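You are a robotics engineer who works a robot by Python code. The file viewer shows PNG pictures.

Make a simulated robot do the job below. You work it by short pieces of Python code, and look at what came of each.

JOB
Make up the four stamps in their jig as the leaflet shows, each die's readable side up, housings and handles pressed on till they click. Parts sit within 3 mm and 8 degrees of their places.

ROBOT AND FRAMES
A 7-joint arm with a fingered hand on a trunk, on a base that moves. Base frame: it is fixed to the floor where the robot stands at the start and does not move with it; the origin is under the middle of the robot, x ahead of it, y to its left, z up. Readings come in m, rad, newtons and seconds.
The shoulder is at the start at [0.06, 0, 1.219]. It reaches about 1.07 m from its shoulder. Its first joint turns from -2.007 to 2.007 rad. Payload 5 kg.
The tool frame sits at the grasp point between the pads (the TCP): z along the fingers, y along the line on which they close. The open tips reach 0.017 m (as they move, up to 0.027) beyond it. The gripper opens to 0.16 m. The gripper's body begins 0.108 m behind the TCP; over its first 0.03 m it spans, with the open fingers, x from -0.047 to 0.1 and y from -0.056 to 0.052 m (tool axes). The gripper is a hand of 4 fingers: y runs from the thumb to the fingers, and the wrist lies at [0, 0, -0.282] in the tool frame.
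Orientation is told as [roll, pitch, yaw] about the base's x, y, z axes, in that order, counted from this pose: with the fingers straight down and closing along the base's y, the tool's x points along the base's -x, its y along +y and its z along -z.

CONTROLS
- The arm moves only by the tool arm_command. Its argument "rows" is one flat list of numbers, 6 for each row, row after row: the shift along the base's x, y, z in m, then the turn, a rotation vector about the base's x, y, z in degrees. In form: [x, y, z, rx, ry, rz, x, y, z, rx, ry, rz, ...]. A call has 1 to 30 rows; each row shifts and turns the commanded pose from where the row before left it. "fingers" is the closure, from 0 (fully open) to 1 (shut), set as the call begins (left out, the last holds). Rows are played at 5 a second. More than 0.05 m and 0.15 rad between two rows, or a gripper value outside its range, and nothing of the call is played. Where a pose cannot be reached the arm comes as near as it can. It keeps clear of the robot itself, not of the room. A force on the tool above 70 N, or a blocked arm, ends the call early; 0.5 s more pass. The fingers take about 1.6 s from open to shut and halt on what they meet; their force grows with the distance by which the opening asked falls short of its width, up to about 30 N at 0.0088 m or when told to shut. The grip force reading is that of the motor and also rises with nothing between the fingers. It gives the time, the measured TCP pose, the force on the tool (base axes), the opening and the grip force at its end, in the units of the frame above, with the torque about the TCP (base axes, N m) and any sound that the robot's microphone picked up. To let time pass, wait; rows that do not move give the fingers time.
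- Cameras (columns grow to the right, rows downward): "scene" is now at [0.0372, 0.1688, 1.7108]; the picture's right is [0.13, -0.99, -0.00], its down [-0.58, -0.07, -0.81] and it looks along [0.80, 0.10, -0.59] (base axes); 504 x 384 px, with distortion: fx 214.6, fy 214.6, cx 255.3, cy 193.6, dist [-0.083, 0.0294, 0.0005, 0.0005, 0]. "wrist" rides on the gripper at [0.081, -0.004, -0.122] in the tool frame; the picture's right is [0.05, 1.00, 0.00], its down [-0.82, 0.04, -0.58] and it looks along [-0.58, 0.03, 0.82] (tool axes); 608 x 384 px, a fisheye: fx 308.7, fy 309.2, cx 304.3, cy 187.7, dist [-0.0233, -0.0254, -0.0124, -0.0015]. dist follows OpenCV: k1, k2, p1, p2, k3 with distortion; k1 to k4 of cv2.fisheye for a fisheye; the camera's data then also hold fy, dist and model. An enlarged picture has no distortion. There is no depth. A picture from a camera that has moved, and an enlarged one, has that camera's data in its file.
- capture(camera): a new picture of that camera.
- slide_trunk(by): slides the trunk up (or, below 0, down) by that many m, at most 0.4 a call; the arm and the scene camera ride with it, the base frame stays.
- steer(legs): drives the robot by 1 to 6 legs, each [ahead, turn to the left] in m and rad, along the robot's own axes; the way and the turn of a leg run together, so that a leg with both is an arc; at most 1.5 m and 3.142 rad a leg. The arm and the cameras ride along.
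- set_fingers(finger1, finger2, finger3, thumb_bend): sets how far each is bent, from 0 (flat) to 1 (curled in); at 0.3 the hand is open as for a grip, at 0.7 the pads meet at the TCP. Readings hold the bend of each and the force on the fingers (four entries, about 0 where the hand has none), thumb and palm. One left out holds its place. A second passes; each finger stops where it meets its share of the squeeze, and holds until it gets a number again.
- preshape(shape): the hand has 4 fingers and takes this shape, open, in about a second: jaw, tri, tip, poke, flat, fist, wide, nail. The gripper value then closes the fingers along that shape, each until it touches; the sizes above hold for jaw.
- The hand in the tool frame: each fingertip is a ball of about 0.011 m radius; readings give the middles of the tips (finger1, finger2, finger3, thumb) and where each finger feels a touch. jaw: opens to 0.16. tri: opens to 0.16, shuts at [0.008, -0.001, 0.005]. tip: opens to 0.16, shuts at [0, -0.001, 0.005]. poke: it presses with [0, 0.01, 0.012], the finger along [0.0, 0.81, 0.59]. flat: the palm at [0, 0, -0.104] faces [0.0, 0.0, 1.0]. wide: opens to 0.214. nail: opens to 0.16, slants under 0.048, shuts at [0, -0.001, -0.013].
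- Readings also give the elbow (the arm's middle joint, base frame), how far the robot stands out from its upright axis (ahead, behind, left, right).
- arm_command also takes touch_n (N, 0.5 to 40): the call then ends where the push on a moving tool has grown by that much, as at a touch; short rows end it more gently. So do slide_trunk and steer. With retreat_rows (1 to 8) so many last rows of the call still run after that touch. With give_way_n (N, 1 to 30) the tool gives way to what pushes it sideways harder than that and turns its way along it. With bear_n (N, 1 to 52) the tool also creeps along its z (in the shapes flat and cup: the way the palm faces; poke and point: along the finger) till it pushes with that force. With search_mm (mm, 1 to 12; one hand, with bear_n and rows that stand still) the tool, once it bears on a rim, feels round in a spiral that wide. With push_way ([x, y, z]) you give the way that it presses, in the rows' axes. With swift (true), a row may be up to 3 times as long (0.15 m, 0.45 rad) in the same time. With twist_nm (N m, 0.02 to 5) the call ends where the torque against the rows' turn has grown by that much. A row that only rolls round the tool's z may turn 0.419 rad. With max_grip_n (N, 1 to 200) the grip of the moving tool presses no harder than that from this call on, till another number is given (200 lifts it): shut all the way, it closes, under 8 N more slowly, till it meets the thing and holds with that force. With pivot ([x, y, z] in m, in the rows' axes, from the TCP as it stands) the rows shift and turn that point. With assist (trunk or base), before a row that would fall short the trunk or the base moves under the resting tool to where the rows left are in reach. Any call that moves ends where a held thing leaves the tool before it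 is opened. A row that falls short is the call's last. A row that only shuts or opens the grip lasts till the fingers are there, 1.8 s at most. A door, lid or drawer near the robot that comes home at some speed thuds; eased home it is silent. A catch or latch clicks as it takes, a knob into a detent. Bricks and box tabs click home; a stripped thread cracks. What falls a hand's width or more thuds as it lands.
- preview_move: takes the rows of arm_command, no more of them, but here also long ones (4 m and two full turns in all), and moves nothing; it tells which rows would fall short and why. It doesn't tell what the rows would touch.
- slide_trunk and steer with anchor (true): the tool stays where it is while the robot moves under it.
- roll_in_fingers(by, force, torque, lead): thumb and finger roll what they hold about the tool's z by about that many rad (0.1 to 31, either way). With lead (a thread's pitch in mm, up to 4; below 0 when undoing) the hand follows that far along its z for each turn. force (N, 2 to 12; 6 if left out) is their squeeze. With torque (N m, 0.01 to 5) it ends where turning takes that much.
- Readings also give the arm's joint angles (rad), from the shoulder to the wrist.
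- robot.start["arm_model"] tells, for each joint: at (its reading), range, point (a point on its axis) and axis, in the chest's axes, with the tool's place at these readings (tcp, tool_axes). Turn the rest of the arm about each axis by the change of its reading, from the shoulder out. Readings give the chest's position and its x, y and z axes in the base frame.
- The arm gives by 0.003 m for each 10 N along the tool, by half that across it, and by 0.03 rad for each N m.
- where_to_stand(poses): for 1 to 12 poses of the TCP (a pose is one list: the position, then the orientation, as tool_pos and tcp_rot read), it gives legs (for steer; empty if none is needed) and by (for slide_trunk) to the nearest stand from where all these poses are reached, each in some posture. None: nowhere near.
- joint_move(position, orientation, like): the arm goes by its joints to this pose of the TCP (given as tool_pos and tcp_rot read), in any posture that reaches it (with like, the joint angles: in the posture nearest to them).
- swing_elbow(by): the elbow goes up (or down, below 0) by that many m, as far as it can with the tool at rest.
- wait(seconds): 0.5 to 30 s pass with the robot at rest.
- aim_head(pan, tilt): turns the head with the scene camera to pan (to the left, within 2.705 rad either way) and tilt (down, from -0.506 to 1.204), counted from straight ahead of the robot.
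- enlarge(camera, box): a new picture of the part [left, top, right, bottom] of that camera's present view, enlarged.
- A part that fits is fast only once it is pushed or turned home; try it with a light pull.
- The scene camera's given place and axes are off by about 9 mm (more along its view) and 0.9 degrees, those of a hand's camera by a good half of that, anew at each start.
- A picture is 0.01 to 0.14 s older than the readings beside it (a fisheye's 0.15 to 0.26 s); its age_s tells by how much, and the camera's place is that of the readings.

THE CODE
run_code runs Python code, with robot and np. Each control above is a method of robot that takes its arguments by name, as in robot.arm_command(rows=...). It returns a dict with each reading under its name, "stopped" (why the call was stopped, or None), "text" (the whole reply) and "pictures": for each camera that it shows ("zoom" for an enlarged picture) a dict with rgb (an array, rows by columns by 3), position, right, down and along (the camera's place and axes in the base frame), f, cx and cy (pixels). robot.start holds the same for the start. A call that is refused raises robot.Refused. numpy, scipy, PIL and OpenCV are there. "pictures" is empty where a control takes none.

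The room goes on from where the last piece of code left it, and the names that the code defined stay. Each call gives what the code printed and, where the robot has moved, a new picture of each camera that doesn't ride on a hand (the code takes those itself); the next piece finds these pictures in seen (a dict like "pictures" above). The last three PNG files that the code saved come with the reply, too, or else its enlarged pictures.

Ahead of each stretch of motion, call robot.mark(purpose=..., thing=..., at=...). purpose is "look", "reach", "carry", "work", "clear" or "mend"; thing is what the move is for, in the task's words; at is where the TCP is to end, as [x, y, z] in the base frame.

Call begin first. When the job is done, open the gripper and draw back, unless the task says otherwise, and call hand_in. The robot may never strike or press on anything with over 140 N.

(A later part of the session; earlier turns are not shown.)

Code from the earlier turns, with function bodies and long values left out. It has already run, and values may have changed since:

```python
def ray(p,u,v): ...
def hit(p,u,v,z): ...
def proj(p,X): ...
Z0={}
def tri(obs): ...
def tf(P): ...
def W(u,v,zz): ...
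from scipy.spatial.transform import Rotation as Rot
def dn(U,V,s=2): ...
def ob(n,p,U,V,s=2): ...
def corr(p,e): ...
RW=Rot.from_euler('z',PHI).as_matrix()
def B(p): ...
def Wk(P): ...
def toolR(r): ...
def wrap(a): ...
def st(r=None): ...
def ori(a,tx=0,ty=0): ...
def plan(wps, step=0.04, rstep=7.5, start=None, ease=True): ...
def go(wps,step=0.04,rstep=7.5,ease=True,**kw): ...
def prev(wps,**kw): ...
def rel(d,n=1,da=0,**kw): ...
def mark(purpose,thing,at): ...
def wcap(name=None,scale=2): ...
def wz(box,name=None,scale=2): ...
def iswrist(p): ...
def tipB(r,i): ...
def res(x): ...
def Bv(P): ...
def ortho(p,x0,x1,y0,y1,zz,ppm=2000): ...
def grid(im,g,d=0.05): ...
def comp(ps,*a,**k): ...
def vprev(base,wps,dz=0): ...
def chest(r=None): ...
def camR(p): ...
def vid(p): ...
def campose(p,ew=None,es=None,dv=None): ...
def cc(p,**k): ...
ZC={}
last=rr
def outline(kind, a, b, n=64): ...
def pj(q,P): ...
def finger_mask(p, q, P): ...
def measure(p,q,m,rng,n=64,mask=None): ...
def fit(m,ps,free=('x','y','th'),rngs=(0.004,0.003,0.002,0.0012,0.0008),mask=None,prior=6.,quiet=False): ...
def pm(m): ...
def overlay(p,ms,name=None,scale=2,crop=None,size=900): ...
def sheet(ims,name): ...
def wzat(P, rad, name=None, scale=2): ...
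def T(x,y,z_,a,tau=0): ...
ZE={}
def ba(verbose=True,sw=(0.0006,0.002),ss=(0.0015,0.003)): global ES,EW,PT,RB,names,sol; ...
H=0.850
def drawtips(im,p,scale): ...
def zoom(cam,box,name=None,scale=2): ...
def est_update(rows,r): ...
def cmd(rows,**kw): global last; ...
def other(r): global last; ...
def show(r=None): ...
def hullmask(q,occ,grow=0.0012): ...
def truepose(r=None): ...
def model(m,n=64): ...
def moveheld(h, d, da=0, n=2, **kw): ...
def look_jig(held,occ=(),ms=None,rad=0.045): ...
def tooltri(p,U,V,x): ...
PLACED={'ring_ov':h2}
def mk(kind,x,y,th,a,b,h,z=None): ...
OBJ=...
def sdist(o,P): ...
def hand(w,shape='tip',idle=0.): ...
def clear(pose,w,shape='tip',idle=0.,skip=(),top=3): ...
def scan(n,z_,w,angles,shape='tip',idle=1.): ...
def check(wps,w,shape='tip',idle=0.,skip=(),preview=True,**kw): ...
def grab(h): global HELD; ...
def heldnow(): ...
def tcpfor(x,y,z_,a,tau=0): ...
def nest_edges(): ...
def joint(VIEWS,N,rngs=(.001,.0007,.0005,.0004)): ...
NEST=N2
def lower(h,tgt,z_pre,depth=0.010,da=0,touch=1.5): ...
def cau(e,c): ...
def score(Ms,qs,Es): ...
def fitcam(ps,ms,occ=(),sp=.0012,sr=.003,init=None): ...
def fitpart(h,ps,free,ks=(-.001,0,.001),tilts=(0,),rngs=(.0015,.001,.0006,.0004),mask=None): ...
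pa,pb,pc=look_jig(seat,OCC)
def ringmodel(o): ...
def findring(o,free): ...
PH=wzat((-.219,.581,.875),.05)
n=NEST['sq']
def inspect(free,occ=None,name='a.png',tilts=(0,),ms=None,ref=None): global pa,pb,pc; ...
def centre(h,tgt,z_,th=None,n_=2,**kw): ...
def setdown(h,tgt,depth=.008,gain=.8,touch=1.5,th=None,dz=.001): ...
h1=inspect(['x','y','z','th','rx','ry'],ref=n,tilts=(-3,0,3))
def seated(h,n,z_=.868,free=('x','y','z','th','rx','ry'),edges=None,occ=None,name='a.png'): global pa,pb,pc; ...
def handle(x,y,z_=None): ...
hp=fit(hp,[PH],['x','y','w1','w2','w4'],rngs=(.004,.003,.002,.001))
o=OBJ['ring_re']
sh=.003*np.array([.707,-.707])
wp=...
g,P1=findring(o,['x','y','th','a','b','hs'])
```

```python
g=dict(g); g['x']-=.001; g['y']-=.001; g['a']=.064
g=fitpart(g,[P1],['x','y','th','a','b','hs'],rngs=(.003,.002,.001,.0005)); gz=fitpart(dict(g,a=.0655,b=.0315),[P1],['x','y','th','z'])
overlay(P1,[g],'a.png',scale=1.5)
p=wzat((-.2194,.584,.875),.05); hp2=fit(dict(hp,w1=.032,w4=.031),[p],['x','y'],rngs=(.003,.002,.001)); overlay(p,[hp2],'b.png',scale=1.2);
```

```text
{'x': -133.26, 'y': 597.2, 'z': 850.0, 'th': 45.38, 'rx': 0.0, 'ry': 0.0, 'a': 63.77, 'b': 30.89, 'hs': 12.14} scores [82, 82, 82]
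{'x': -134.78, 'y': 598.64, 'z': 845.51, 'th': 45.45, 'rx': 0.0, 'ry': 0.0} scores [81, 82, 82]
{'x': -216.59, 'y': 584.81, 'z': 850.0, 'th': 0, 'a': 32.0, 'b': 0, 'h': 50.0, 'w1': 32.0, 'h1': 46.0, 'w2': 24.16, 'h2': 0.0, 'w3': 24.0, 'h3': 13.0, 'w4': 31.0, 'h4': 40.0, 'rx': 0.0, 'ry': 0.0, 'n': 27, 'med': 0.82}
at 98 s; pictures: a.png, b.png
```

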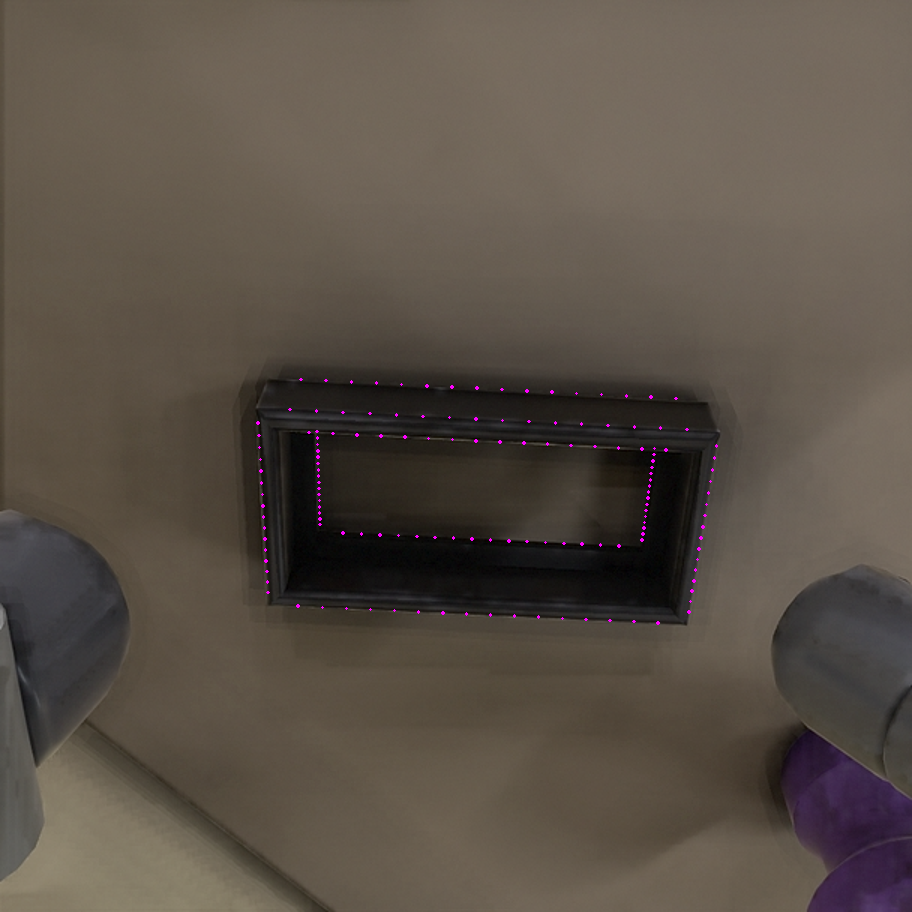

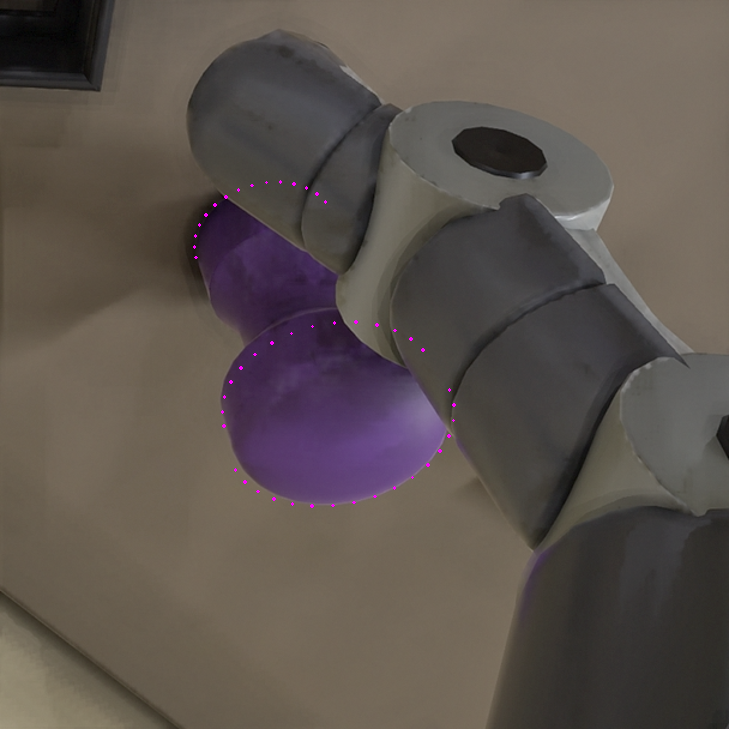

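```python
P1=wzat((g['x'],g['y'],H+.005),.06)
gz=fitpart(dict(g,a=.0654,b=.0313),[P1],['x','y','th','z'],rngs=(.004,.003,.002,.001,.0005)); overlay(P1,[gz],'a.png',scale=1.5)
print(last['raw'],last['e'],Wk(P1['position']),Wk(cc(P1,ew=np.zeros(6))['position']))
```

```text
{'x': -134.63, 'y': 598.51, 'z': 845.8, 'th': 45.45, 'rx': 0.0, 'ry': 0.0} scores [79, 79, 79]
([0.9832, -0.1347, 0.9046], [-0.002, -0.005, -0.321]) [ 0.     -0.0006 -0.0004] [-0.0682  0.5422  1.0261] [-0.0688  0.5423  1.0267]
at 98 s; pictures: a.png
```

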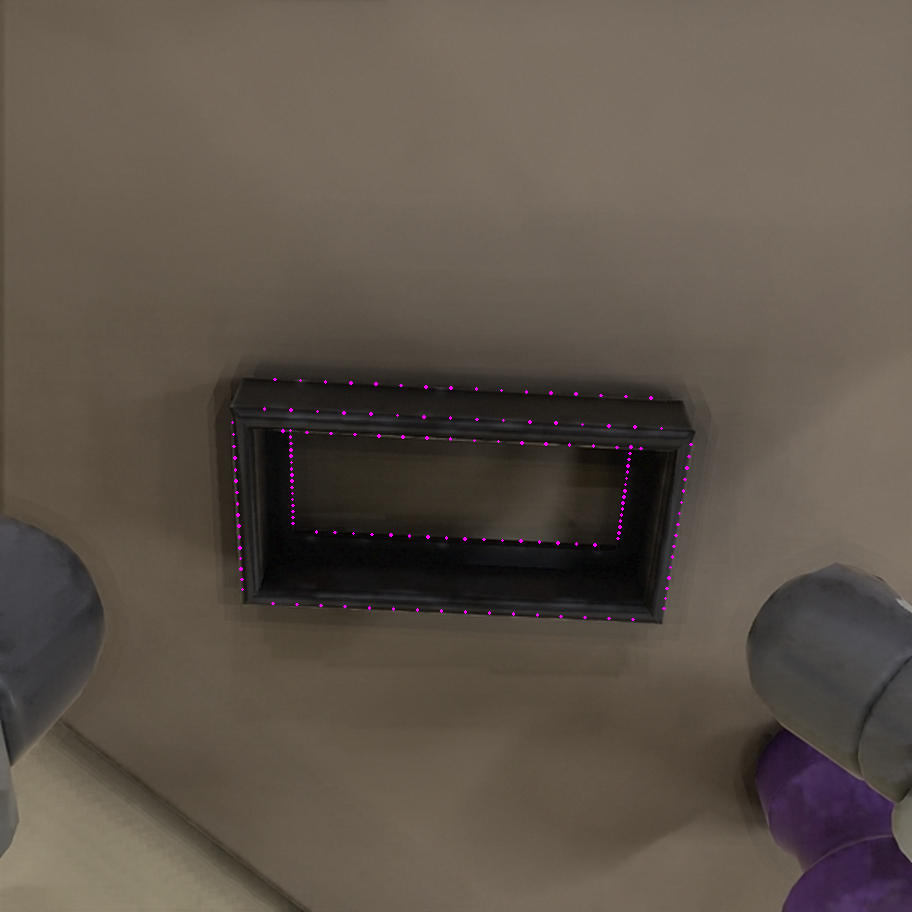

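```python
g=gz; x,y=g['x']+.002,g['y']-.002
go([(x,y,.880,135.4),(x,y,.868,135.4)],step=0.007,touch_n=2.5)
p=wzat((g['x'],g['y'],H),0.06)
g2=fitpart(g,[p],['x','y','z','th'],rngs=(.003,.002,.001,.0006)); overlay(p,[g2],'a.png',scale=1.5);
```

```text
t 99.7 | p [-0.1332  0.5968  0.8683] e [-1.7  1.   1. ] rpy [ -0.   -0.1 135.4] F [-0.2  0.8  1.4] w 0.0766 grip 0.1
   tips [-0.0005, 0.0489, 0.0071] [-0.0007, -0.0514, 0.004] idle [0.0304, 0.1237, -0.0144] ff [0.0, 1.2, 0.1, 0.0, 0.0, 0.1] q [0.192, 1.456, 0.763, 0.792, -1.232, 1.321, -2.656] elbow [-0.13  0.23  1.3 ] chest z 1.281
   >> touch: [-, [0.0033, 0.0497, 0.0188], -, -]
{'x': -134.34, 'y': 599.19, 'z': 850.2, 'th': 45.58, 'rx': 0.0, 'ry': 0.0} scores [69, 68, 53]
at 100 s; pictures: scene, a.png
```

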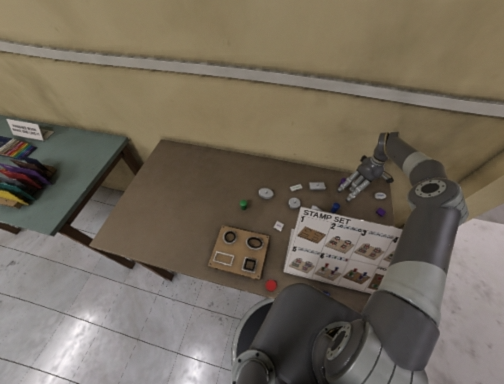

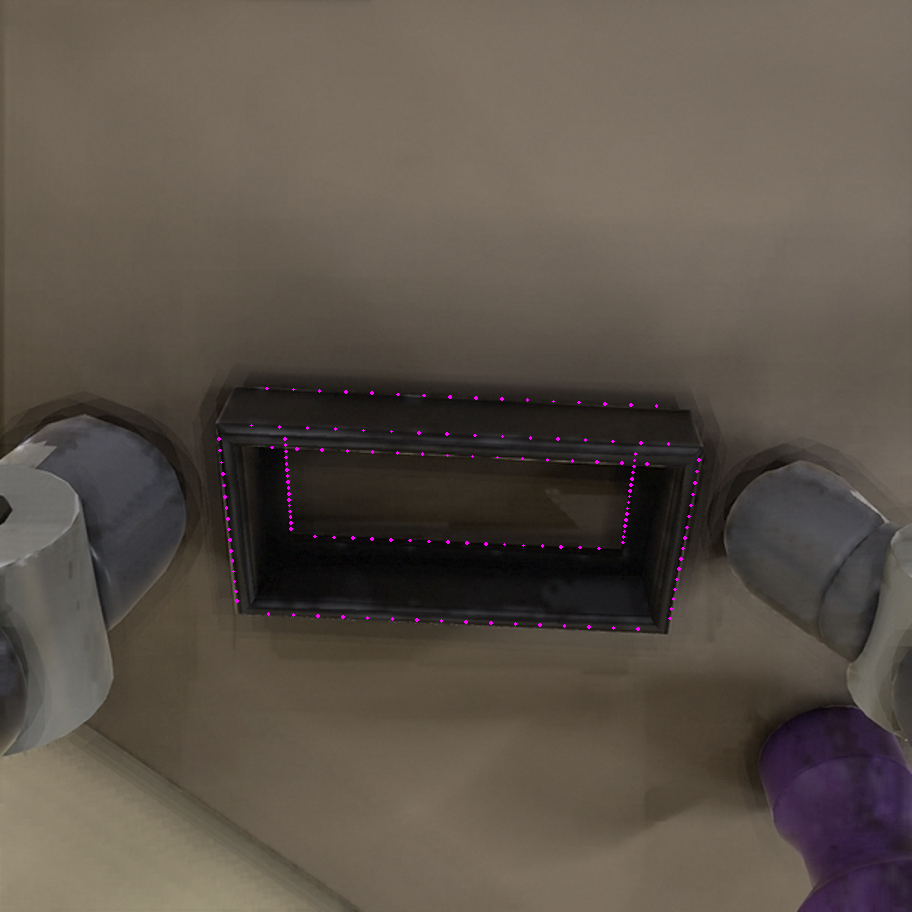

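```python
rel((0,0,.0035),1)
other(robot.set_fingers(finger2=0.7,thumb_bend=0.7)); print(last['bend'])
p=wzat((g['x'],g['y'],H),0.06)
g2=fitpart(g2,[p],['x','y','z','th'],rngs=(.003,.002,.001,.0006)); overlay(p,[g2],'a.png',scale=1.5);
```

```text
t 100.1 | p [-0.1333  0.5964  0.8718] e [-0.7 -1.6 -0.2] rpy [ -0.1  -0.1 135.4] F [-0.5 -0.1  0.6] w 0.0766 grip 0.1
   tips [-0.0005, 0.0489, 0.0071] [-0.0007, -0.0514, 0.004] idle [0.0304, 0.1237, -0.0144] ff [0.0, 0.0, 0.0, 0.1, 0.1, 0.0] q [0.192, 1.452, 0.763, 0.796, -1.232, 1.323, -2.655] elbow [-0.13  0.23  1.3 ] chest z 1.281
t 101.5 | p [-0.1333  0.5962  0.8718] e [ 0.1 -1.3  0.3] rpy [ -0.1  -0.1 135.4] F [0.  0.1 0.8] w 0.1533 grip 3.1
   tips [0.0, 0.0457, 0.009] [0.0002, -0.0396, 0.0071] idle [0.0304, 0.1237, -0.0144] ff [0.0, 3.3, 0.1, 0.1, 2.8, 0.1] q [0.195, 1.449, 0.763, 0.801, -1.23, 1.321, -2.655] elbow [-0.13  0.23  1.3 ] chest z 1.281
   >> mean force: [-0.04, -0.09, 0.45]
   >> touch: [-, [0.0003, 0.039, 0.012], -, [0.0, -0.0291, 0.0081]]
[0.02, 0.52, 0.03, 0.59]
{'x': -132.17, 'y': 599.08, 'z': 854.26, 'th': 45.41, 'rx': 0.0, 'ry': 0.0} scores [44, 44, 44]
at 101 s; pictures: scene, a.png
```

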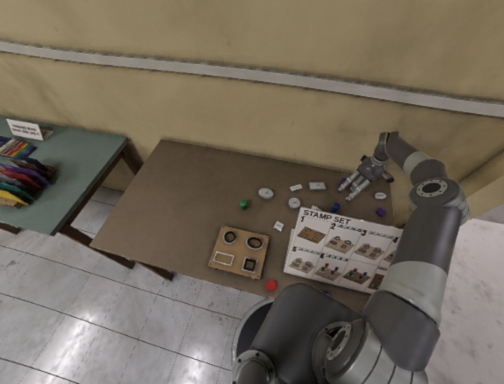

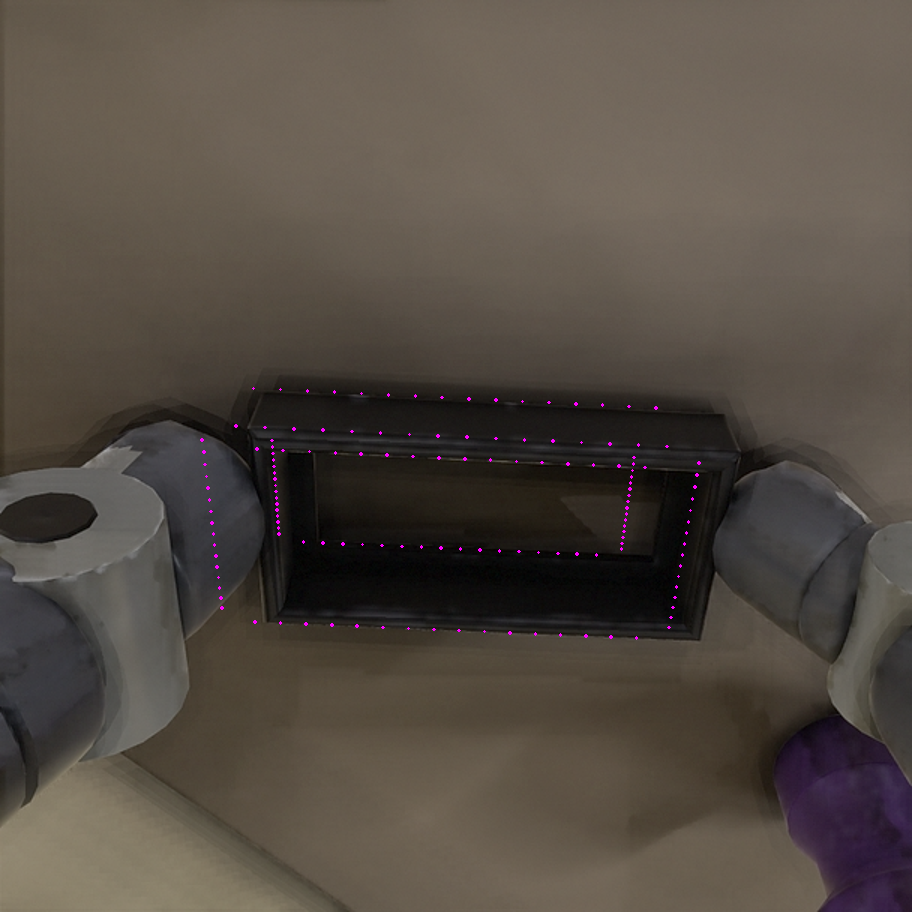

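```python
def touchmid(r=None):
    r=r or last; t=r.get('touch'); 
    import re
    l=[x for x in r['text'].split('\n') if x.startswith('touch:')][0]
    v=eval(l[6:].replace('-,','None,').replace('-]','None]')); return (np.array(v[1])+np.array(v[3]))/2
def recentre(h):
    p,R=truepose(); y=R.apply([0,1,0]); c=np.array([h['x'],h['y'],h['z']]); d=touchmid()[1]-(c-p)@y
    return dict(h,x=h['x']+d*y[0],y=h['y']+d*y[1])
p=wzat((g['x'],g['y'],H),0.06)
g2=fitpart(recentre(dict(g2,x=-.1343,y=.599,z=.851)),[p],['x','y','z','th'],rngs=(.003,.002,.001,.0006)); overlay(p,[g2],'b.png',scale=1.2)
grab(g2); OBJ.pop('ring_re'); n=NEST['re']; p0,_=st()
a=135.4-g2['th']-.5; e=tcpfor(n['x'],n['y'],.879,a)
wp=[(p0[0],p0[1],.905,135.4),(p0[0]-.006,p0[1]-.005,.95,135),(-.26,.55,.975,128),(-.46,.47,.975,112),(-.62,.33,.97,99),(-.672,.18,.95,91),(e[0],e[1]+.01,.922,a),e]
check(wp,.066,skip=('jig',))
def go(wps,step=0.04,rstep=7.5,ease=True,settle=False,**kw):
    rows=plan(wps,step,rstep,ease=ease)[0]
    if settle: rows=np.r_[rows,np.zeros((1,6))]
    return cmd(rows,**kw)
mark('carry','rectangular ring',e); go(wp,settle=True)
grab(recentre(heldnow()))
h1=inspect(['x','y','z','th'],ref=n); fitpart(h1,[pc],['x','y','z','th','rx','ry'],ks=(0,)); pm(n)
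```

```text
{'x': -136.89, 'y': 596.1, 'z': 852.45, 'th': 45.32, 'rx': 0.0, 'ry': 0.0} scores [52, 51, 52]
in hand [  2.4538   2.5776 -19.3868] [ -0.1393   0.0628 -90.0856]
25 rows; [('nest_re', (7.1, 'finger', [-0.673, 0.095, 0.898, 89.581])), ('han_sq', (10.8, 'idle', [-0.133, 0.596, 0.872, 135.405])), ('wall', (21.4, 'body', [-0.133, 0.596, 0.889, 135.403])), ('nest_sq', (25.3, 'thumb', [-0.673, 0.095, 0.898, 89.581]))]
every row is in reach
t 107.0 | p [-0.6741  0.0954  0.898 ] e [-2.5  1.  -1. ] rpy [ 0.   0.  89.6] F [0.6 0.8 0.6] w 0.1531 grip 2.6
   tips [0.0003, 0.0459, 0.0106] [-0.0001, -0.0401, 0.0065] idle [0.0304, 0.1237, -0.0144] ff [0.1, 2.6, 0.0, 0.0, 2.6, 0.1] q [-0.658, 0.941, 0.784, 2.117, -1.417, 0.756, 0.262] elbow [-0.44  0.17  1.49] chest z 1.2787
   >> touch: [-, [-0.0003, 0.0373, 0.0086], -, [-0.0003, -0.0286, 0.0075]]
in hand [  2.4538   4.35   -19.3875] [ -0.1393   0.0628 -90.0856]
cam dv mm [-0.71  0.1  -0.15] mrad [-0.4 -0.4  1.4] scores [99, 137, 138]
{'x': -677.91, 'y': 97.8, 'z': 878.44, 'th': -0.21, 'rx': -0.17, 'ry': 0.06} scores [64, 64, 64]
{'x': -677.98, 'y': 98.04, 'z': 878.38, 'th': -0.57, 'rx': 0.49, 'ry': -0.91} scores [69]
{'x': np.float64(-675.63), 'y': np.float64(97.51), 'z': 868.0, 'h': 4.9, 'th': np.float64(-0.49), 'a': np.float64(76.17), 'b': np.float64(42.1), 'wall': np.float64(4.73), 'n': 175, 'med': 0.09, 'ch': np.float64(3.67)}
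at 107 s; pictures: scene, b.png, a.png
```

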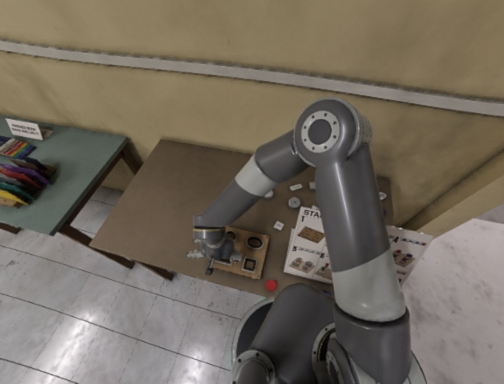

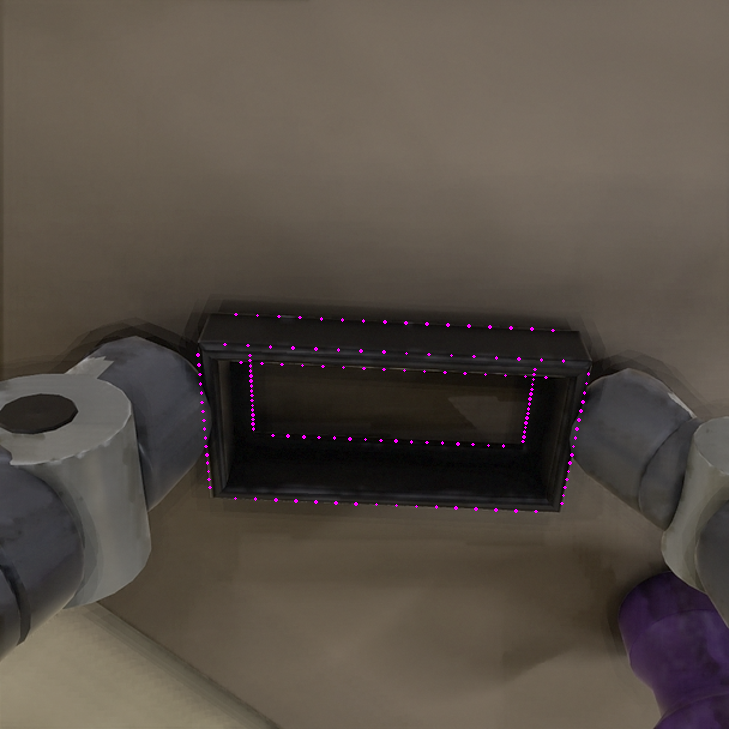

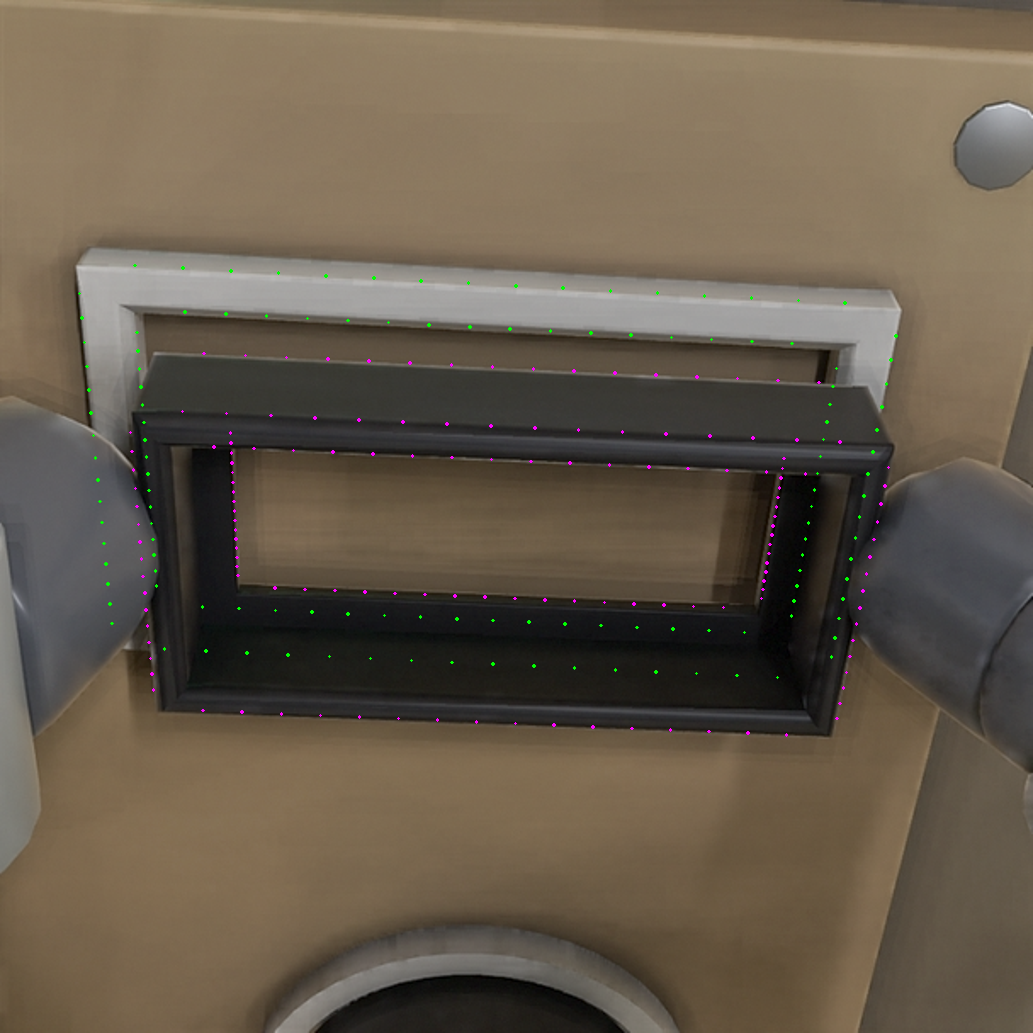

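```python
def centre(h,tgt,z_,th=None,**kw):
    p,_=truepose(); off=np.array([h['x'],h['y'],h['z']])-p; da=0 if th is None else th-h['th']
    d=np.array([tgt[0]-h['x'],tgt[1]-h['y'],z_-h['z']])-(Rot.from_euler('z',da,degrees=True).apply(off)-off)
    grab(h); return cmd([np.r_[RW@(d*[.7,.7,.45]),0,0,da*.7],np.r_[RW@(d*[.3,.3,.55]),0,0,da*.3],[0]*6],**kw)
h1['y']+=.0003
centre(h1,(n['x'],n['y']),.8745,-.5)
h1=inspect(['x','y','z','th'],ref=n); fitpart(h1,[pc],['x','y','z','th','rx','ry','a','b'],ks=(0,));
```

```text
in hand [  2.5752   3.1193 -19.3882] [ -0.1391   0.0632 -89.9197]
t 107.6 | p [-0.6715  0.0951  0.894 ] e [ 1.1  1.  -0.1] rpy [ 0.   0.  89.3] F [-0.2 -0.9 -0.1] w 0.1531 grip 2.5
   tips [0.0003, 0.0459, 0.0106] [-0.0001, -0.0401, 0.0065] idle [0.0304, 0.1237, -0.0144] ff [0.0, 2.7, 0.0, 0.0, 2.7, 0.0] q [-0.658, 0.941, 0.775, 2.124, -1.426, 0.745, 0.283] elbow [-0.44  0.17  1.48] chest z 1.2787
   >> touch: [-, [0.0004, 0.037, 0.0089], -, [-0.0001, -0.0285, 0.0081]]
cam dv mm [-1.41  0.04  0.88] mrad [-0.6  0.2 -0.7] scores [93, 134, 133]
{'x': -676.03, 'y': 97.43, 'z': 875.51, 'th': -0.72, 'rx': -0.2, 'ry': 0.11} scores [64, 64, 64]
{'x': -676.21, 'y': 97.12, 'z': 874.93, 'th': -1.42, 'rx': -4.89, 'ry': -1.37, 'a': 65.73, 'b': 33.37} scores [84]
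at 108 s; pictures: scene, a.png
```

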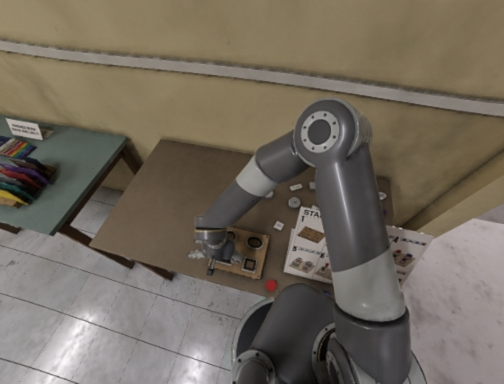

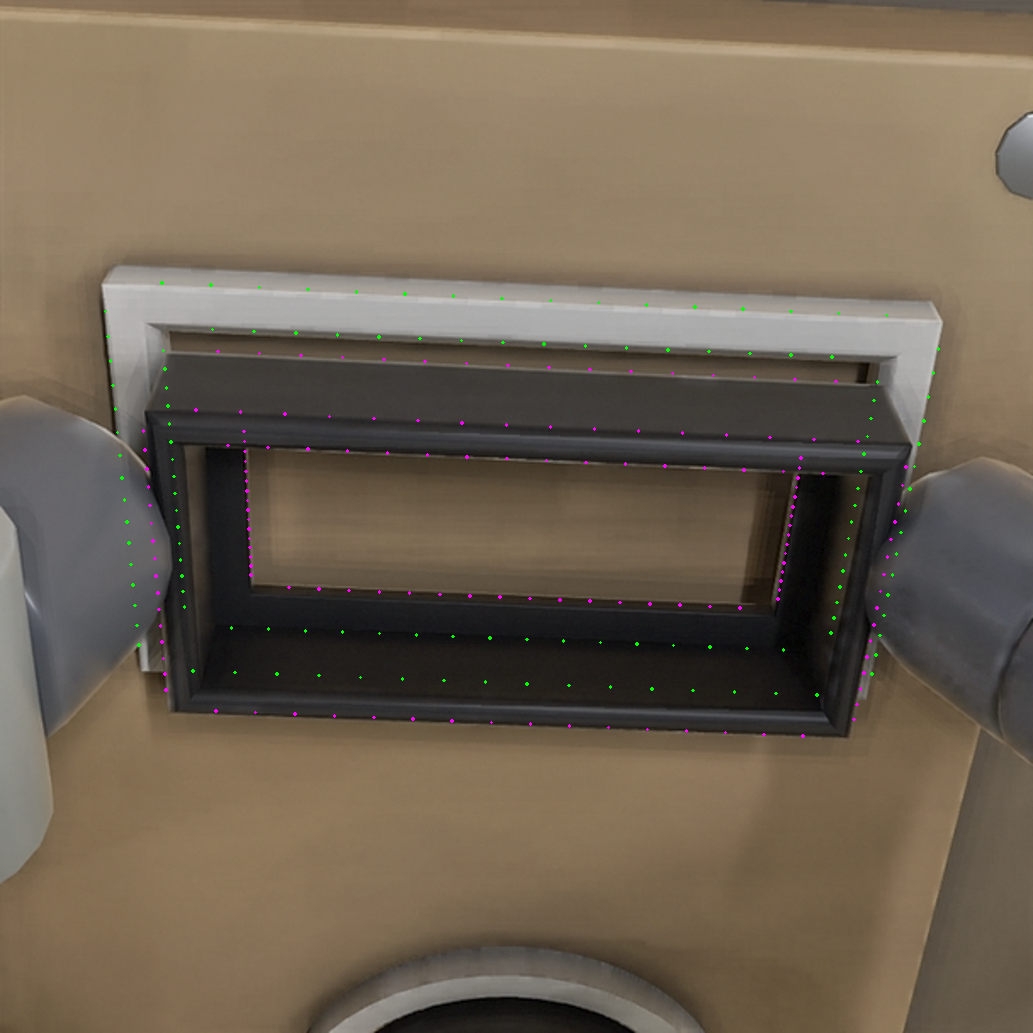

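```python
h1['y']+=.0003
setdown(h1,(n['x'],n['y']))
h1=inspect(['x','y','z','th','rx','ry'],ref=n,tilts=(-3,0,3))
```

```text
in hand [  2.5512   3.1313 -19.3706] [ -0.1392   0.063  -90.0023]
t 109.3 | p [-0.6714  0.0951  0.8914] e [-0.6  0.5  6.1] rpy [ 0.   0.  89.3] F [-0.  -0.8  0.2] w 0.153 grip 3.1
   tips [0.0003, 0.0459, 0.0106] [-0.0001, -0.0401, 0.0065] idle [0.0304, 0.1237, -0.0144] ff [0.0, 3.5, 0.1, 0.0, 2.8, 0.0] q [-0.663, 0.946, 0.77, 2.124, -1.433, 0.74, 0.291] elbow [-0.44  0.17  1.48] chest z 1.2786
   >> touch: [-, [-0.0006, 0.0383, 0.0107], -, [-0.0003, -0.0281, 0.0084]]
   >> stopped in row 6: the force on the tool changed by as much as was asked; the commanded pose now lies on the row's line, as far along as the tool got
cam dv mm [-0.74 -0.24 -0.53] mrad [-0.2  0.2 -0.4] scores [84, 83, 115]
{'x': -675.44, 'y': 97.12, 'z': 871.79, 'th': -1.42, 'rx': -3.24, 'ry': -1.51} scores [77, 73, 73, 72, 72, 72, 72, 72, 73]
at 109 s; pictures: scene, a.png
```

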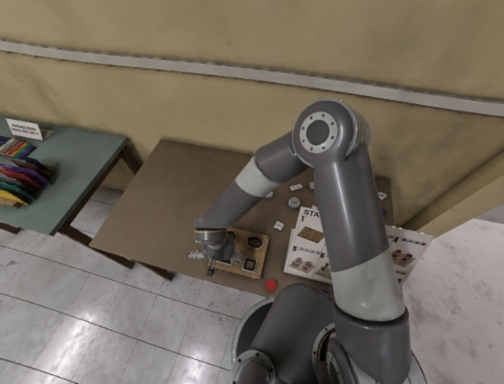

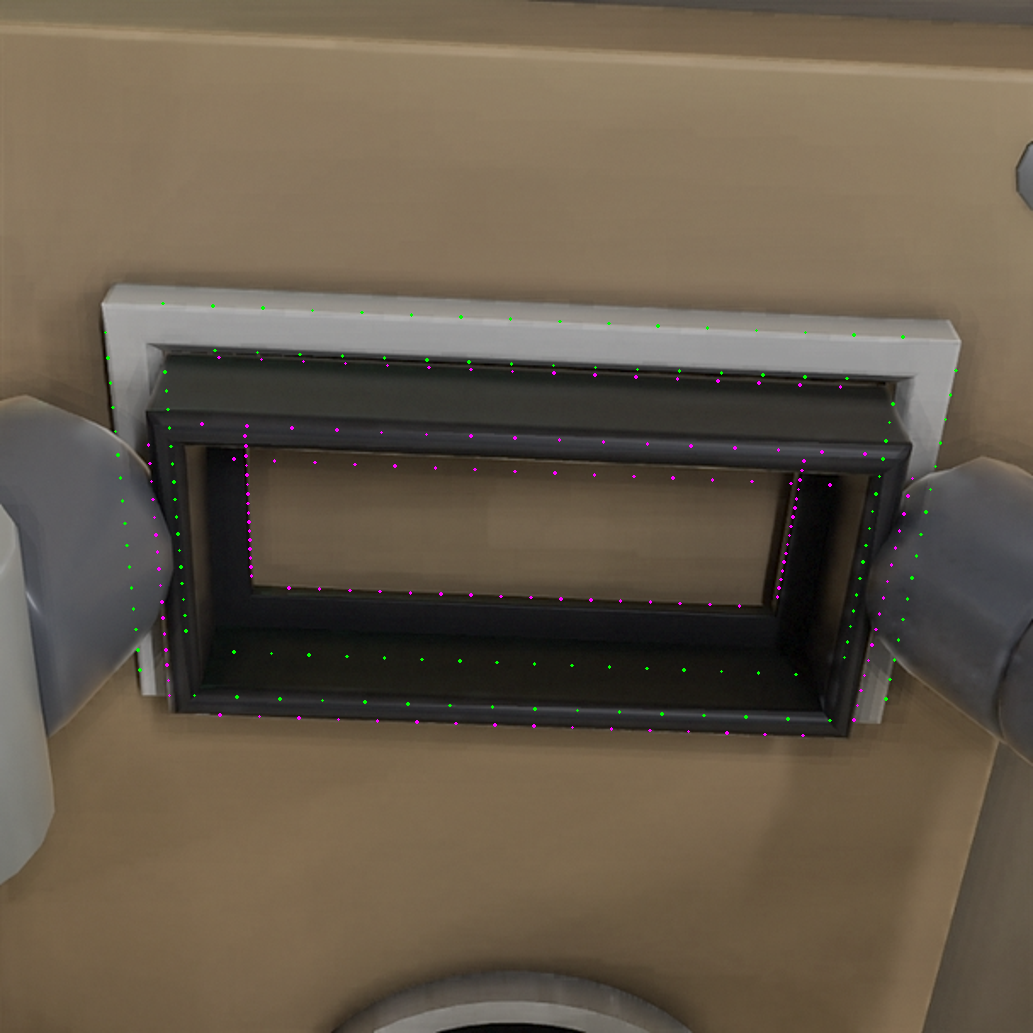

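```python
mark('clear','rectangular ring',(n['x'],n['y'],.92))
cmd([[0]*6]*4+[[0,0,.006,0,0,0],[0,0,.012,0,0,0],[0,0,.01,0,0,0],[0]*6],fingers=0.52)
g=seated(dict(h1,th=-.5),n,edges=[h1['edges'][i] for i in (0,2,3,4)])
```

```text
t 112.1 | p [-0.6712  0.0949  0.9197] e [ 0.9 -0.8  0.6] rpy [ 0.1  0.1 89.3] F [ 0.  -0.4  0.2] w 0.078 grip 0.0
   tips [-0.0001, 0.0492, 0.007] [-0.0007, -0.052, 0.0033] idle [0.0304, 0.1237, -0.0144] ff [0.0, 0.0, 0.0, 0.0, 0.0, 0.1] q [-0.627, 0.888, 0.822, 2.147, -1.368, 0.773, 0.232] elbow [-0.42  0.17  1.5 ] chest z 1.2787
cam dv mm [-0.47 -0.61 -5.21] mrad [-0.4  0.1  0.2] scores [108, 108, 136]
{'x': -675.74, 'y': 97.18, 'z': 869.44, 'th': -0.9, 'rx': -0.06, 'ry': -0.09} scores [76, 76, 76]
at 112 s; pictures: scene, a.png
```

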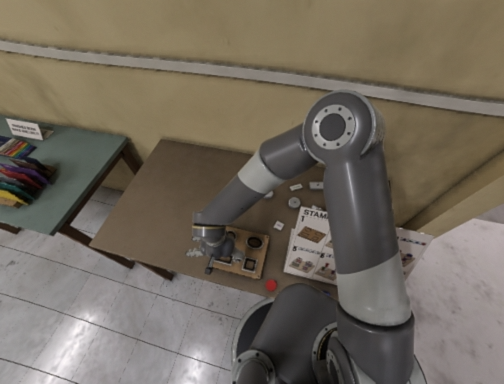

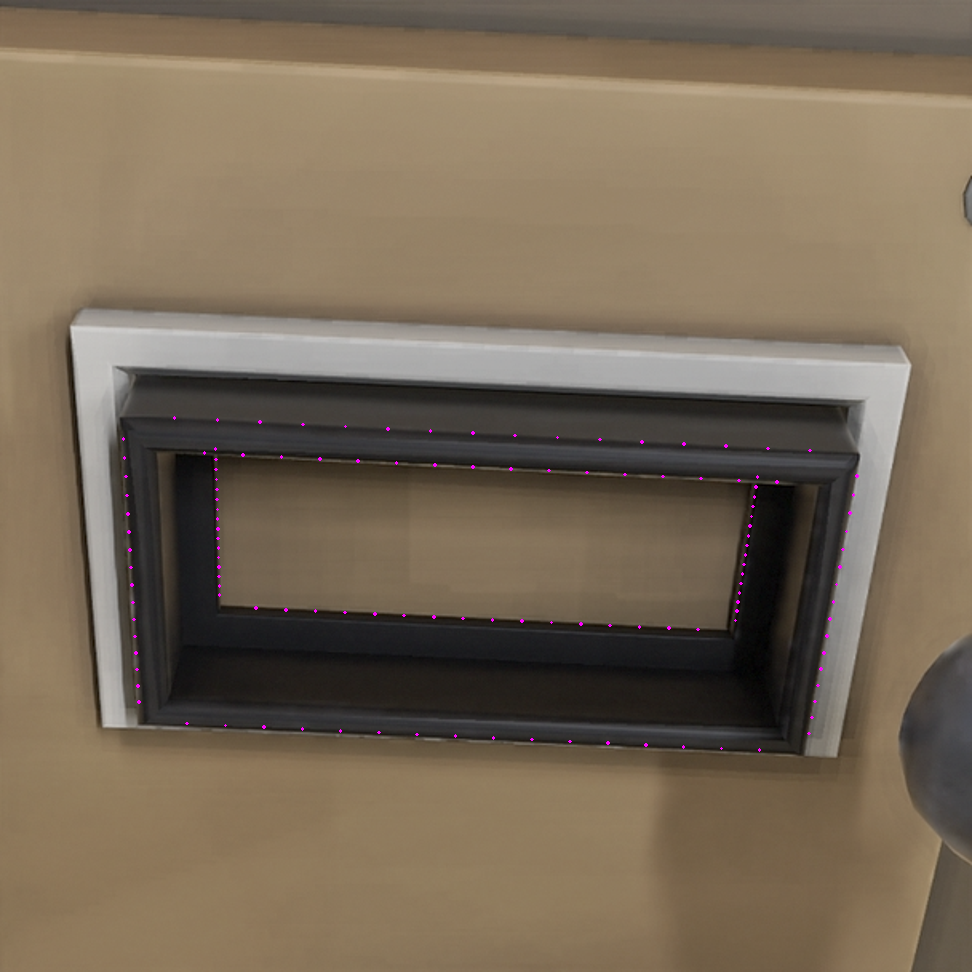

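```python
PLACED['ring_re']=g; OBJ['ring_re']=mk('r',g['x'],g['y'],g['th'],.0654,.0313,.0135,.868); OCC=[OBJ['ring_'+k] for k in ('ov','ro','sq','re')]
def diemodel(o,pol=1):
    g=dict(o); g.update(rx=0.,ry=0.,edges=[((0,'h',1),'back',pol),((0,0.,1),'front',pol)]); return g
d=diemodel(OBJ['die_sq']); d=fit(d,[ZE['b']],['x','y','th','a','h'],rngs=(.004,.003,.002,.001,.0006)); overlay(ZE['b'],[d],'a.png',crop=1.3,size=800)
OBJ['die_sq'].update(x=d['x'],y=d['y'],th=d['th'])
OBJ['hou_sq'].update(x=-.337,y=.405)
scan('die_re',.853,.034,30+np.array([-180,0]),'nail',0); scan('die_re',.853,.068,30+np.array([-90,90]),'nail',0)
scan('die_sq',.853,.044,-13+np.array([-90,0,90,180]),'nail',0)
scan('die_ov',.853,.046,15+np.array([-180,0]),'nail',0); scan('die_ov',.853,.066,15+np.array([-90,90]),'nail',0)
scan('die_ro',.853,.05,np.arange(-180,180,20),'nail',0)
for k,ws in dict(re=(.024,.058),sq=(.034,.034),ov=(.036,.056),ro=(.04,.04)).items():
    for a in (-90,0,90,180): print(k,a,clear((NEST[k]['x'],NEST[k]['y'],.884,a),ws[a%180!=0]+.008,'nail',0,skip=('nest_'+k,'ring_'+k),top=2))
```

```text
{'x': -486.4, 'y': 295.21, 'th': -16.46, 'a': 33.64, 'b': 0, 'h': 6.91, 'z': 850.0, 'rx': 0.0, 'ry': 0.0, 'n': 69, 'med': 0.06}
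die_re -150 [(-12.0, 'hou_sq', 'idle'), (-0.7, 'hou_ro', 'idle')] | shut [(-12.0, 'hou_sq', 'idle')]
die_re 30 [(11.2, 'hou_ro', 'thumb'), (33.7, 'wall', 'idle')] | shut [(13.6, 'hou_ro', 'thumb')]
die_re -60 [(-12.0, 'hou_re', 'idle'), (35.2, 'hou_ov', 'thumb')] | shut [(-12.0, 'hou_re', 'idle')]
die_re 120 [(-7.6, 'hou_re', 'thumb'), (-2.2, 'hou_ov', 'idle')] | shut [(-7.0, 'hou_re', 'thumb')]
die_sq -103 [(3.1, 'leaf', 'idle'), (57.1, 'jig', 'thumb')] | shut [(3.1, 'leaf', 'idle')]
die_sq -13 [(-12.0, 'hou_ro', 'idle'), (5.7, 'jig', 'thumb')] | shut [(-12.0, 'hou_ro', 'idle')]
die_sq 77 [(6.8, 'leaf', 'thumb'), (31.2, 'han_re', 'idle')] | shut [(8.0, 'leaf', 'thumb')]
die_sq 167 [(-17.0, 'nest_ov', 'idle'), (-15.3, 'ring_ov', 'idle')] | shut [(-17.0, 'nest_ov', 'idle')]
die_ov -165 [(3.0, 'pad_sq', 'idle'), (29.5, 'wall', 'thumb')] | shut [(3.0, 'pad_sq', 'idle')]
die_ov 15 [(-21.5, 'wall', 'idle'), (14.9, 'pad_sq', 'thumb')] | shut [(-21.5, 'wall', 'idle')]
die_ov -75 [(12.9, 'wall', 'cam'), (56.5, 'pad_sq', 'thumb')] | shut [(12.9, 'wall', 'cam')]
die_ov 105 [(34.1, 'wall', 'body'), (36.7, 'han_sq', 'idle')] | shut [(34.1, 'wall', 'body')]
die_ro -180 [(-9.6, 'leaf', 'idle'), (49.9, 'han_ov', 'thumb')] | shut [(-9.6, 'leaf', 'idle')]
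die_ro -160 [(-10.3, 'leaf', 'idle'), (25.6, 'han_ov', 'thumb')] | shut [(-10.3, 'leaf', 'idle')]
die_ro -140 [(-9.2, 'leaf', 'idle'), (3.1, 'han_ov', 'thumb')] | shut [(-9.2, 'leaf', 'idle')]
die_ro -120 [(-6.3, 'han_ov', 'thumb'), (3.0, 'leaf', 'idle')] | shut [(-5.1, 'han_ov', 'thumb')]
die_ro -100 [(7.2, 'pad_re', 'idle'), (8.0, 'han_ov', 'thumb')] | shut [(7.2, 'pad_re', 'idle')]
die_ro -80 [(5.9, 'pad_re', 'idle'), (18.8, 'pad_sq', 'idle')] | shut [(5.9, 'pad_re', 'idle')]
die_ro -60 [(8.9, 'pad_sq', 'idle'), (22.2, 'pad_re', 'idle')] | shut [(8.9, 'pad_sq', 'idle')]
die_ro -40 [(6.4, 'pad_sq', 'idle'), (27.9, 'leaf', 'thumb')] | shut [(6.4, 'pad_sq', 'idle')]
die_ro -20 [(19.1, 'leaf', 'thumb'), (33.4, 'pad_sq', 'idle')] | shut [(22.9, 'leaf', 'thumb')]
die_ro 0 [(16.4, 'leaf', 'thumb'), (29.7, 'han_ov', 'idle')] | shut [(20.1, 'leaf', 'thumb')]
die_ro 20 [(1.8, 'han_ov', 'idle'), (19.1, 'leaf', 'thumb')] | shut [(1.8, 'han_ov', 'idle')]
die_ro 40 [(-18.2, 'han_ov', 'idle'), (18.5, 'pad_re', 'thumb')] | shut [(-18.2, 'han_ov', 'idle')]
die_ro 60 [(-4.0, 'han_ov', 'idle'), (5.7, 'hou_sq', 'idle')] | shut [(-4.0, 'han_ov', 'idle')]
die_ro 80 [(-18.2, 'han_ov', 'idle'), (10.5, 'hou_sq', 'idle')] | shut [(-18.2, 'han_ov', 'idle')]
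die_ro 100 [(8.2, 'hou_sq', 'idle'), (9.0, 'han_ov', 'idle')] | shut [(8.2, 'hou_sq', 'idle')]
die_ro 120 [(1.6, 'leaf', 'idle'), (31.9, 'hou_sq', 'idle')] | shut [(1.6, 'leaf', 'idle')]
die_ro 140 [(-9.5, 'leaf', 'idle'), (53.9, 'pad_re', 'thumb')] | shut [(-9.5, 'leaf', 'idle')]
die_ro 160 [(-10.6, 'leaf', 'idle'), (67.1, 'han_ov', 'thumb')] | shut [(-10.6, 'leaf', 'idle')]
re -90 [(7.5, 'ring_sq', 'idle'), (14.1, 'nest_sq', 'idle')]
re 0 [(14.5, 'ring_ro', 'idle'), (15.5, 'jig', 'finger')]
re 90 [(15.3, 'ring_sq', 'thumb'), (15.5, 'jig', 'finger')]
re 180 [(15.5, 'jig', 'finger'), (15.6, 'ring_ro', 'thumb')]
sq -90 [(-2.5, 'leaf', 'idle'), (15.5, 'jig', 'finger')]
sq 0 [(13.0, 'ring_ov', 'idle'), (15.5, 'jig', 'finger')]
sq 90 [(10.1, 'ring_re', 'idle'), (15.2, 'nest_re', 'idle')]
sq 180 [(14.7, 'ring_ov', 'thumb'), (15.5, 'jig', 'finger')]
ov -90 [(15.0, 'ring_ro', 'thumb'), (15.5, 'jig', 'finger')]
ov 0 [(13.0, 'ring_sq', 'thumb'), (15.5, 'jig', 'finger')]
ov 90 [(9.1, 'ring_ro', 'idle'), (14.5, 'nest_ro', 'idle')]
ov 180 [(10.6, 'ring_sq', 'idle'), (14.8, 'nest_sq', 'idle')]
ro -90 [(9.6, 'ring_ov', 'idle'), (14.4, 'nest_ov', 'idle')]
ro 0 [(7.3, 'han_re', 'idle'), (15.0, 'ring_re', 'thumb')]
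ro 90 [(15.2, 'ring_ov', 'thumb'), (15.5, 'jig', 'finger')]
ro 180 [(12.0, 'ring_re', 'idle'), (15.5, 'jig', 'finger')]
at 112 s; pictures: a.png
```

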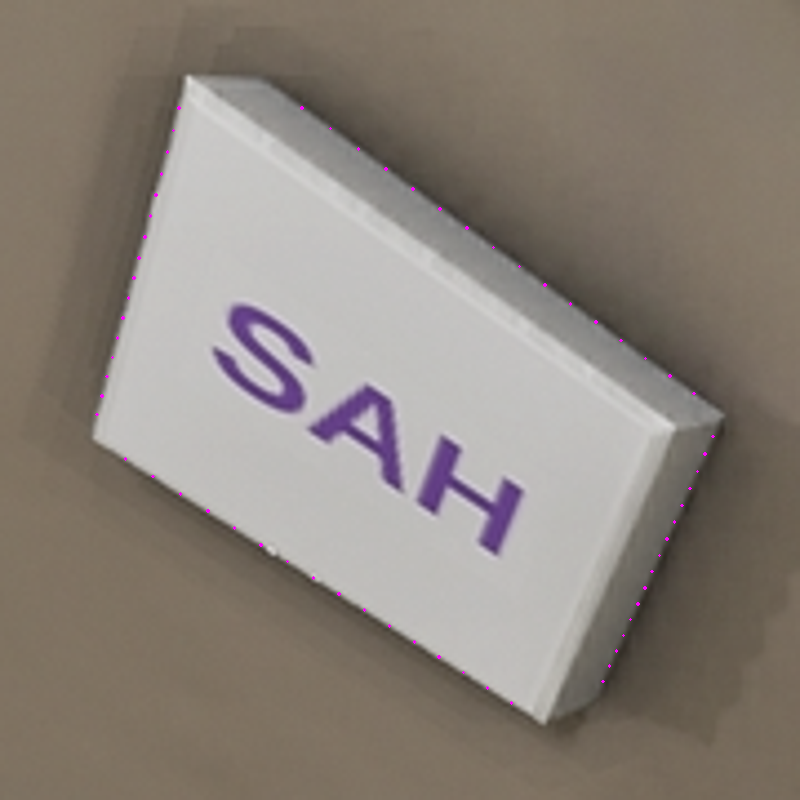

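```python
def go(wps,step=0.04,rstep=7.5,ease=True,settle=False,**kw):
    rows=plan(wps,step,rstep,ease=ease)[0]
    if settle: rows=np.r_[rows,np.zeros((2,6))]
    return cmd(rows,**kw)
for k in ('re','sq','ov','ro'): OBJ['die_'+k]['h']=.007
o=OBJ['die_re']; o.update(x=-.440,y=.5185)
mark('reach','rectangular die',(o['x'],o['y'],.853))
other(robot.preshape(shape='nail'))
wp=[(-.66,.15,.955,82),(-.60,.36,.965,55),(-.48,.50,.935,33),(o['x'],o['y'],.885,30)]
check(wp,.036,'nail',skip=('die_re',))
go(wp,fingers=0.78,max_grip_n=5,settle=True); print(last['fingertips'],last['bend'])
def finddie(o,free,pol=1):
    p=wzat((o['x'],o['y'],H+.003),0.055); g=diemodel(o,pol)
    g=fit(g,[p],['x','y','th'],rngs=(.006,.004,.003,.002),quiet=True)
    g=fitpart(g,[p],free); overlay(p,[g],'a.png',scale=1.6); return g,p
g,P1=finddie(o,['x','y','th','a','b','h']); wcap('b.png');
```

```text
t 113.0 | p [-0.6711  0.0948  0.9196] e [ 0.3 -0.6 -0.2] rpy [ 0.1  0.1 89.3] F [0.5 0.2 0.1] w 0.16 grip 0.2
   tips [-0.0001, 0.091, 0.0069] [0.0006, -0.0916, 0.0052] idle [0.0304, 0.1237, -0.0144] ff [0.0, 0.0, 0.0, 0.2, 0.0, 0.1] q [-0.627, 0.89, 0.822, 2.145, -1.368, 0.773, 0.23] elbow [-0.42  0.17  1.5 ] chest z 1.2787
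16 rows; [('hou_ro', (31.7, 'thumb', [-0.44, 0.518, 0.885, 30.0])), ('wall', (32.2, 'idle', [-0.44, 0.518, 0.885, 30.0])), ('ring_re', (37.7, 'finger', [-0.671, 0.095, 0.92, 89.308])), ('nest_re', (46.2, 'finger', [-0.671, 0.095, 0.92, 89.308]))]
every row is in reach
t 116.8 | p [-0.4398  0.5194  0.8849] e [ 0.5  2.2 -0.2] rpy [-0.  -0.1 30. ] F [0.8 0.3 0.7] w 0.0357 grip 0.1
   tips [-0.0003, 0.0281, -0.0123] [0.0003, -0.0307, -0.0137] idle [0.0308, 0.123, -0.0139] ff [0.1, 0.1, 0.0, 0.0, 0.0, 0.2] q [-0.155, 1.199, 0.634, 1.29, -1.07, 1.058, -0.143] elbow [-0.26  0.25  1.39] chest z 1.2785
   >> mean force: [0.48, 0.15, 0.16]
[[0.0308, 0.123, -0.0139], [-0.0003, 0.0281, -0.0123], [-0.0302, 0.1242, -0.0153], [0.0003, -0.0307, -0.0137]] [0.02, 0.66, 0.01, 0.51]
{'x': -441.58, 'y': 516.16, 'z': 850.0, 'th': 30.87, 'rx': 0.0, 'ry': 0.0, 'a': 58.12, 'b': 24.14, 'h': 6.8} scores [61, 61, 61]
at 117 s; pictures: scene, a.png, b.png
```

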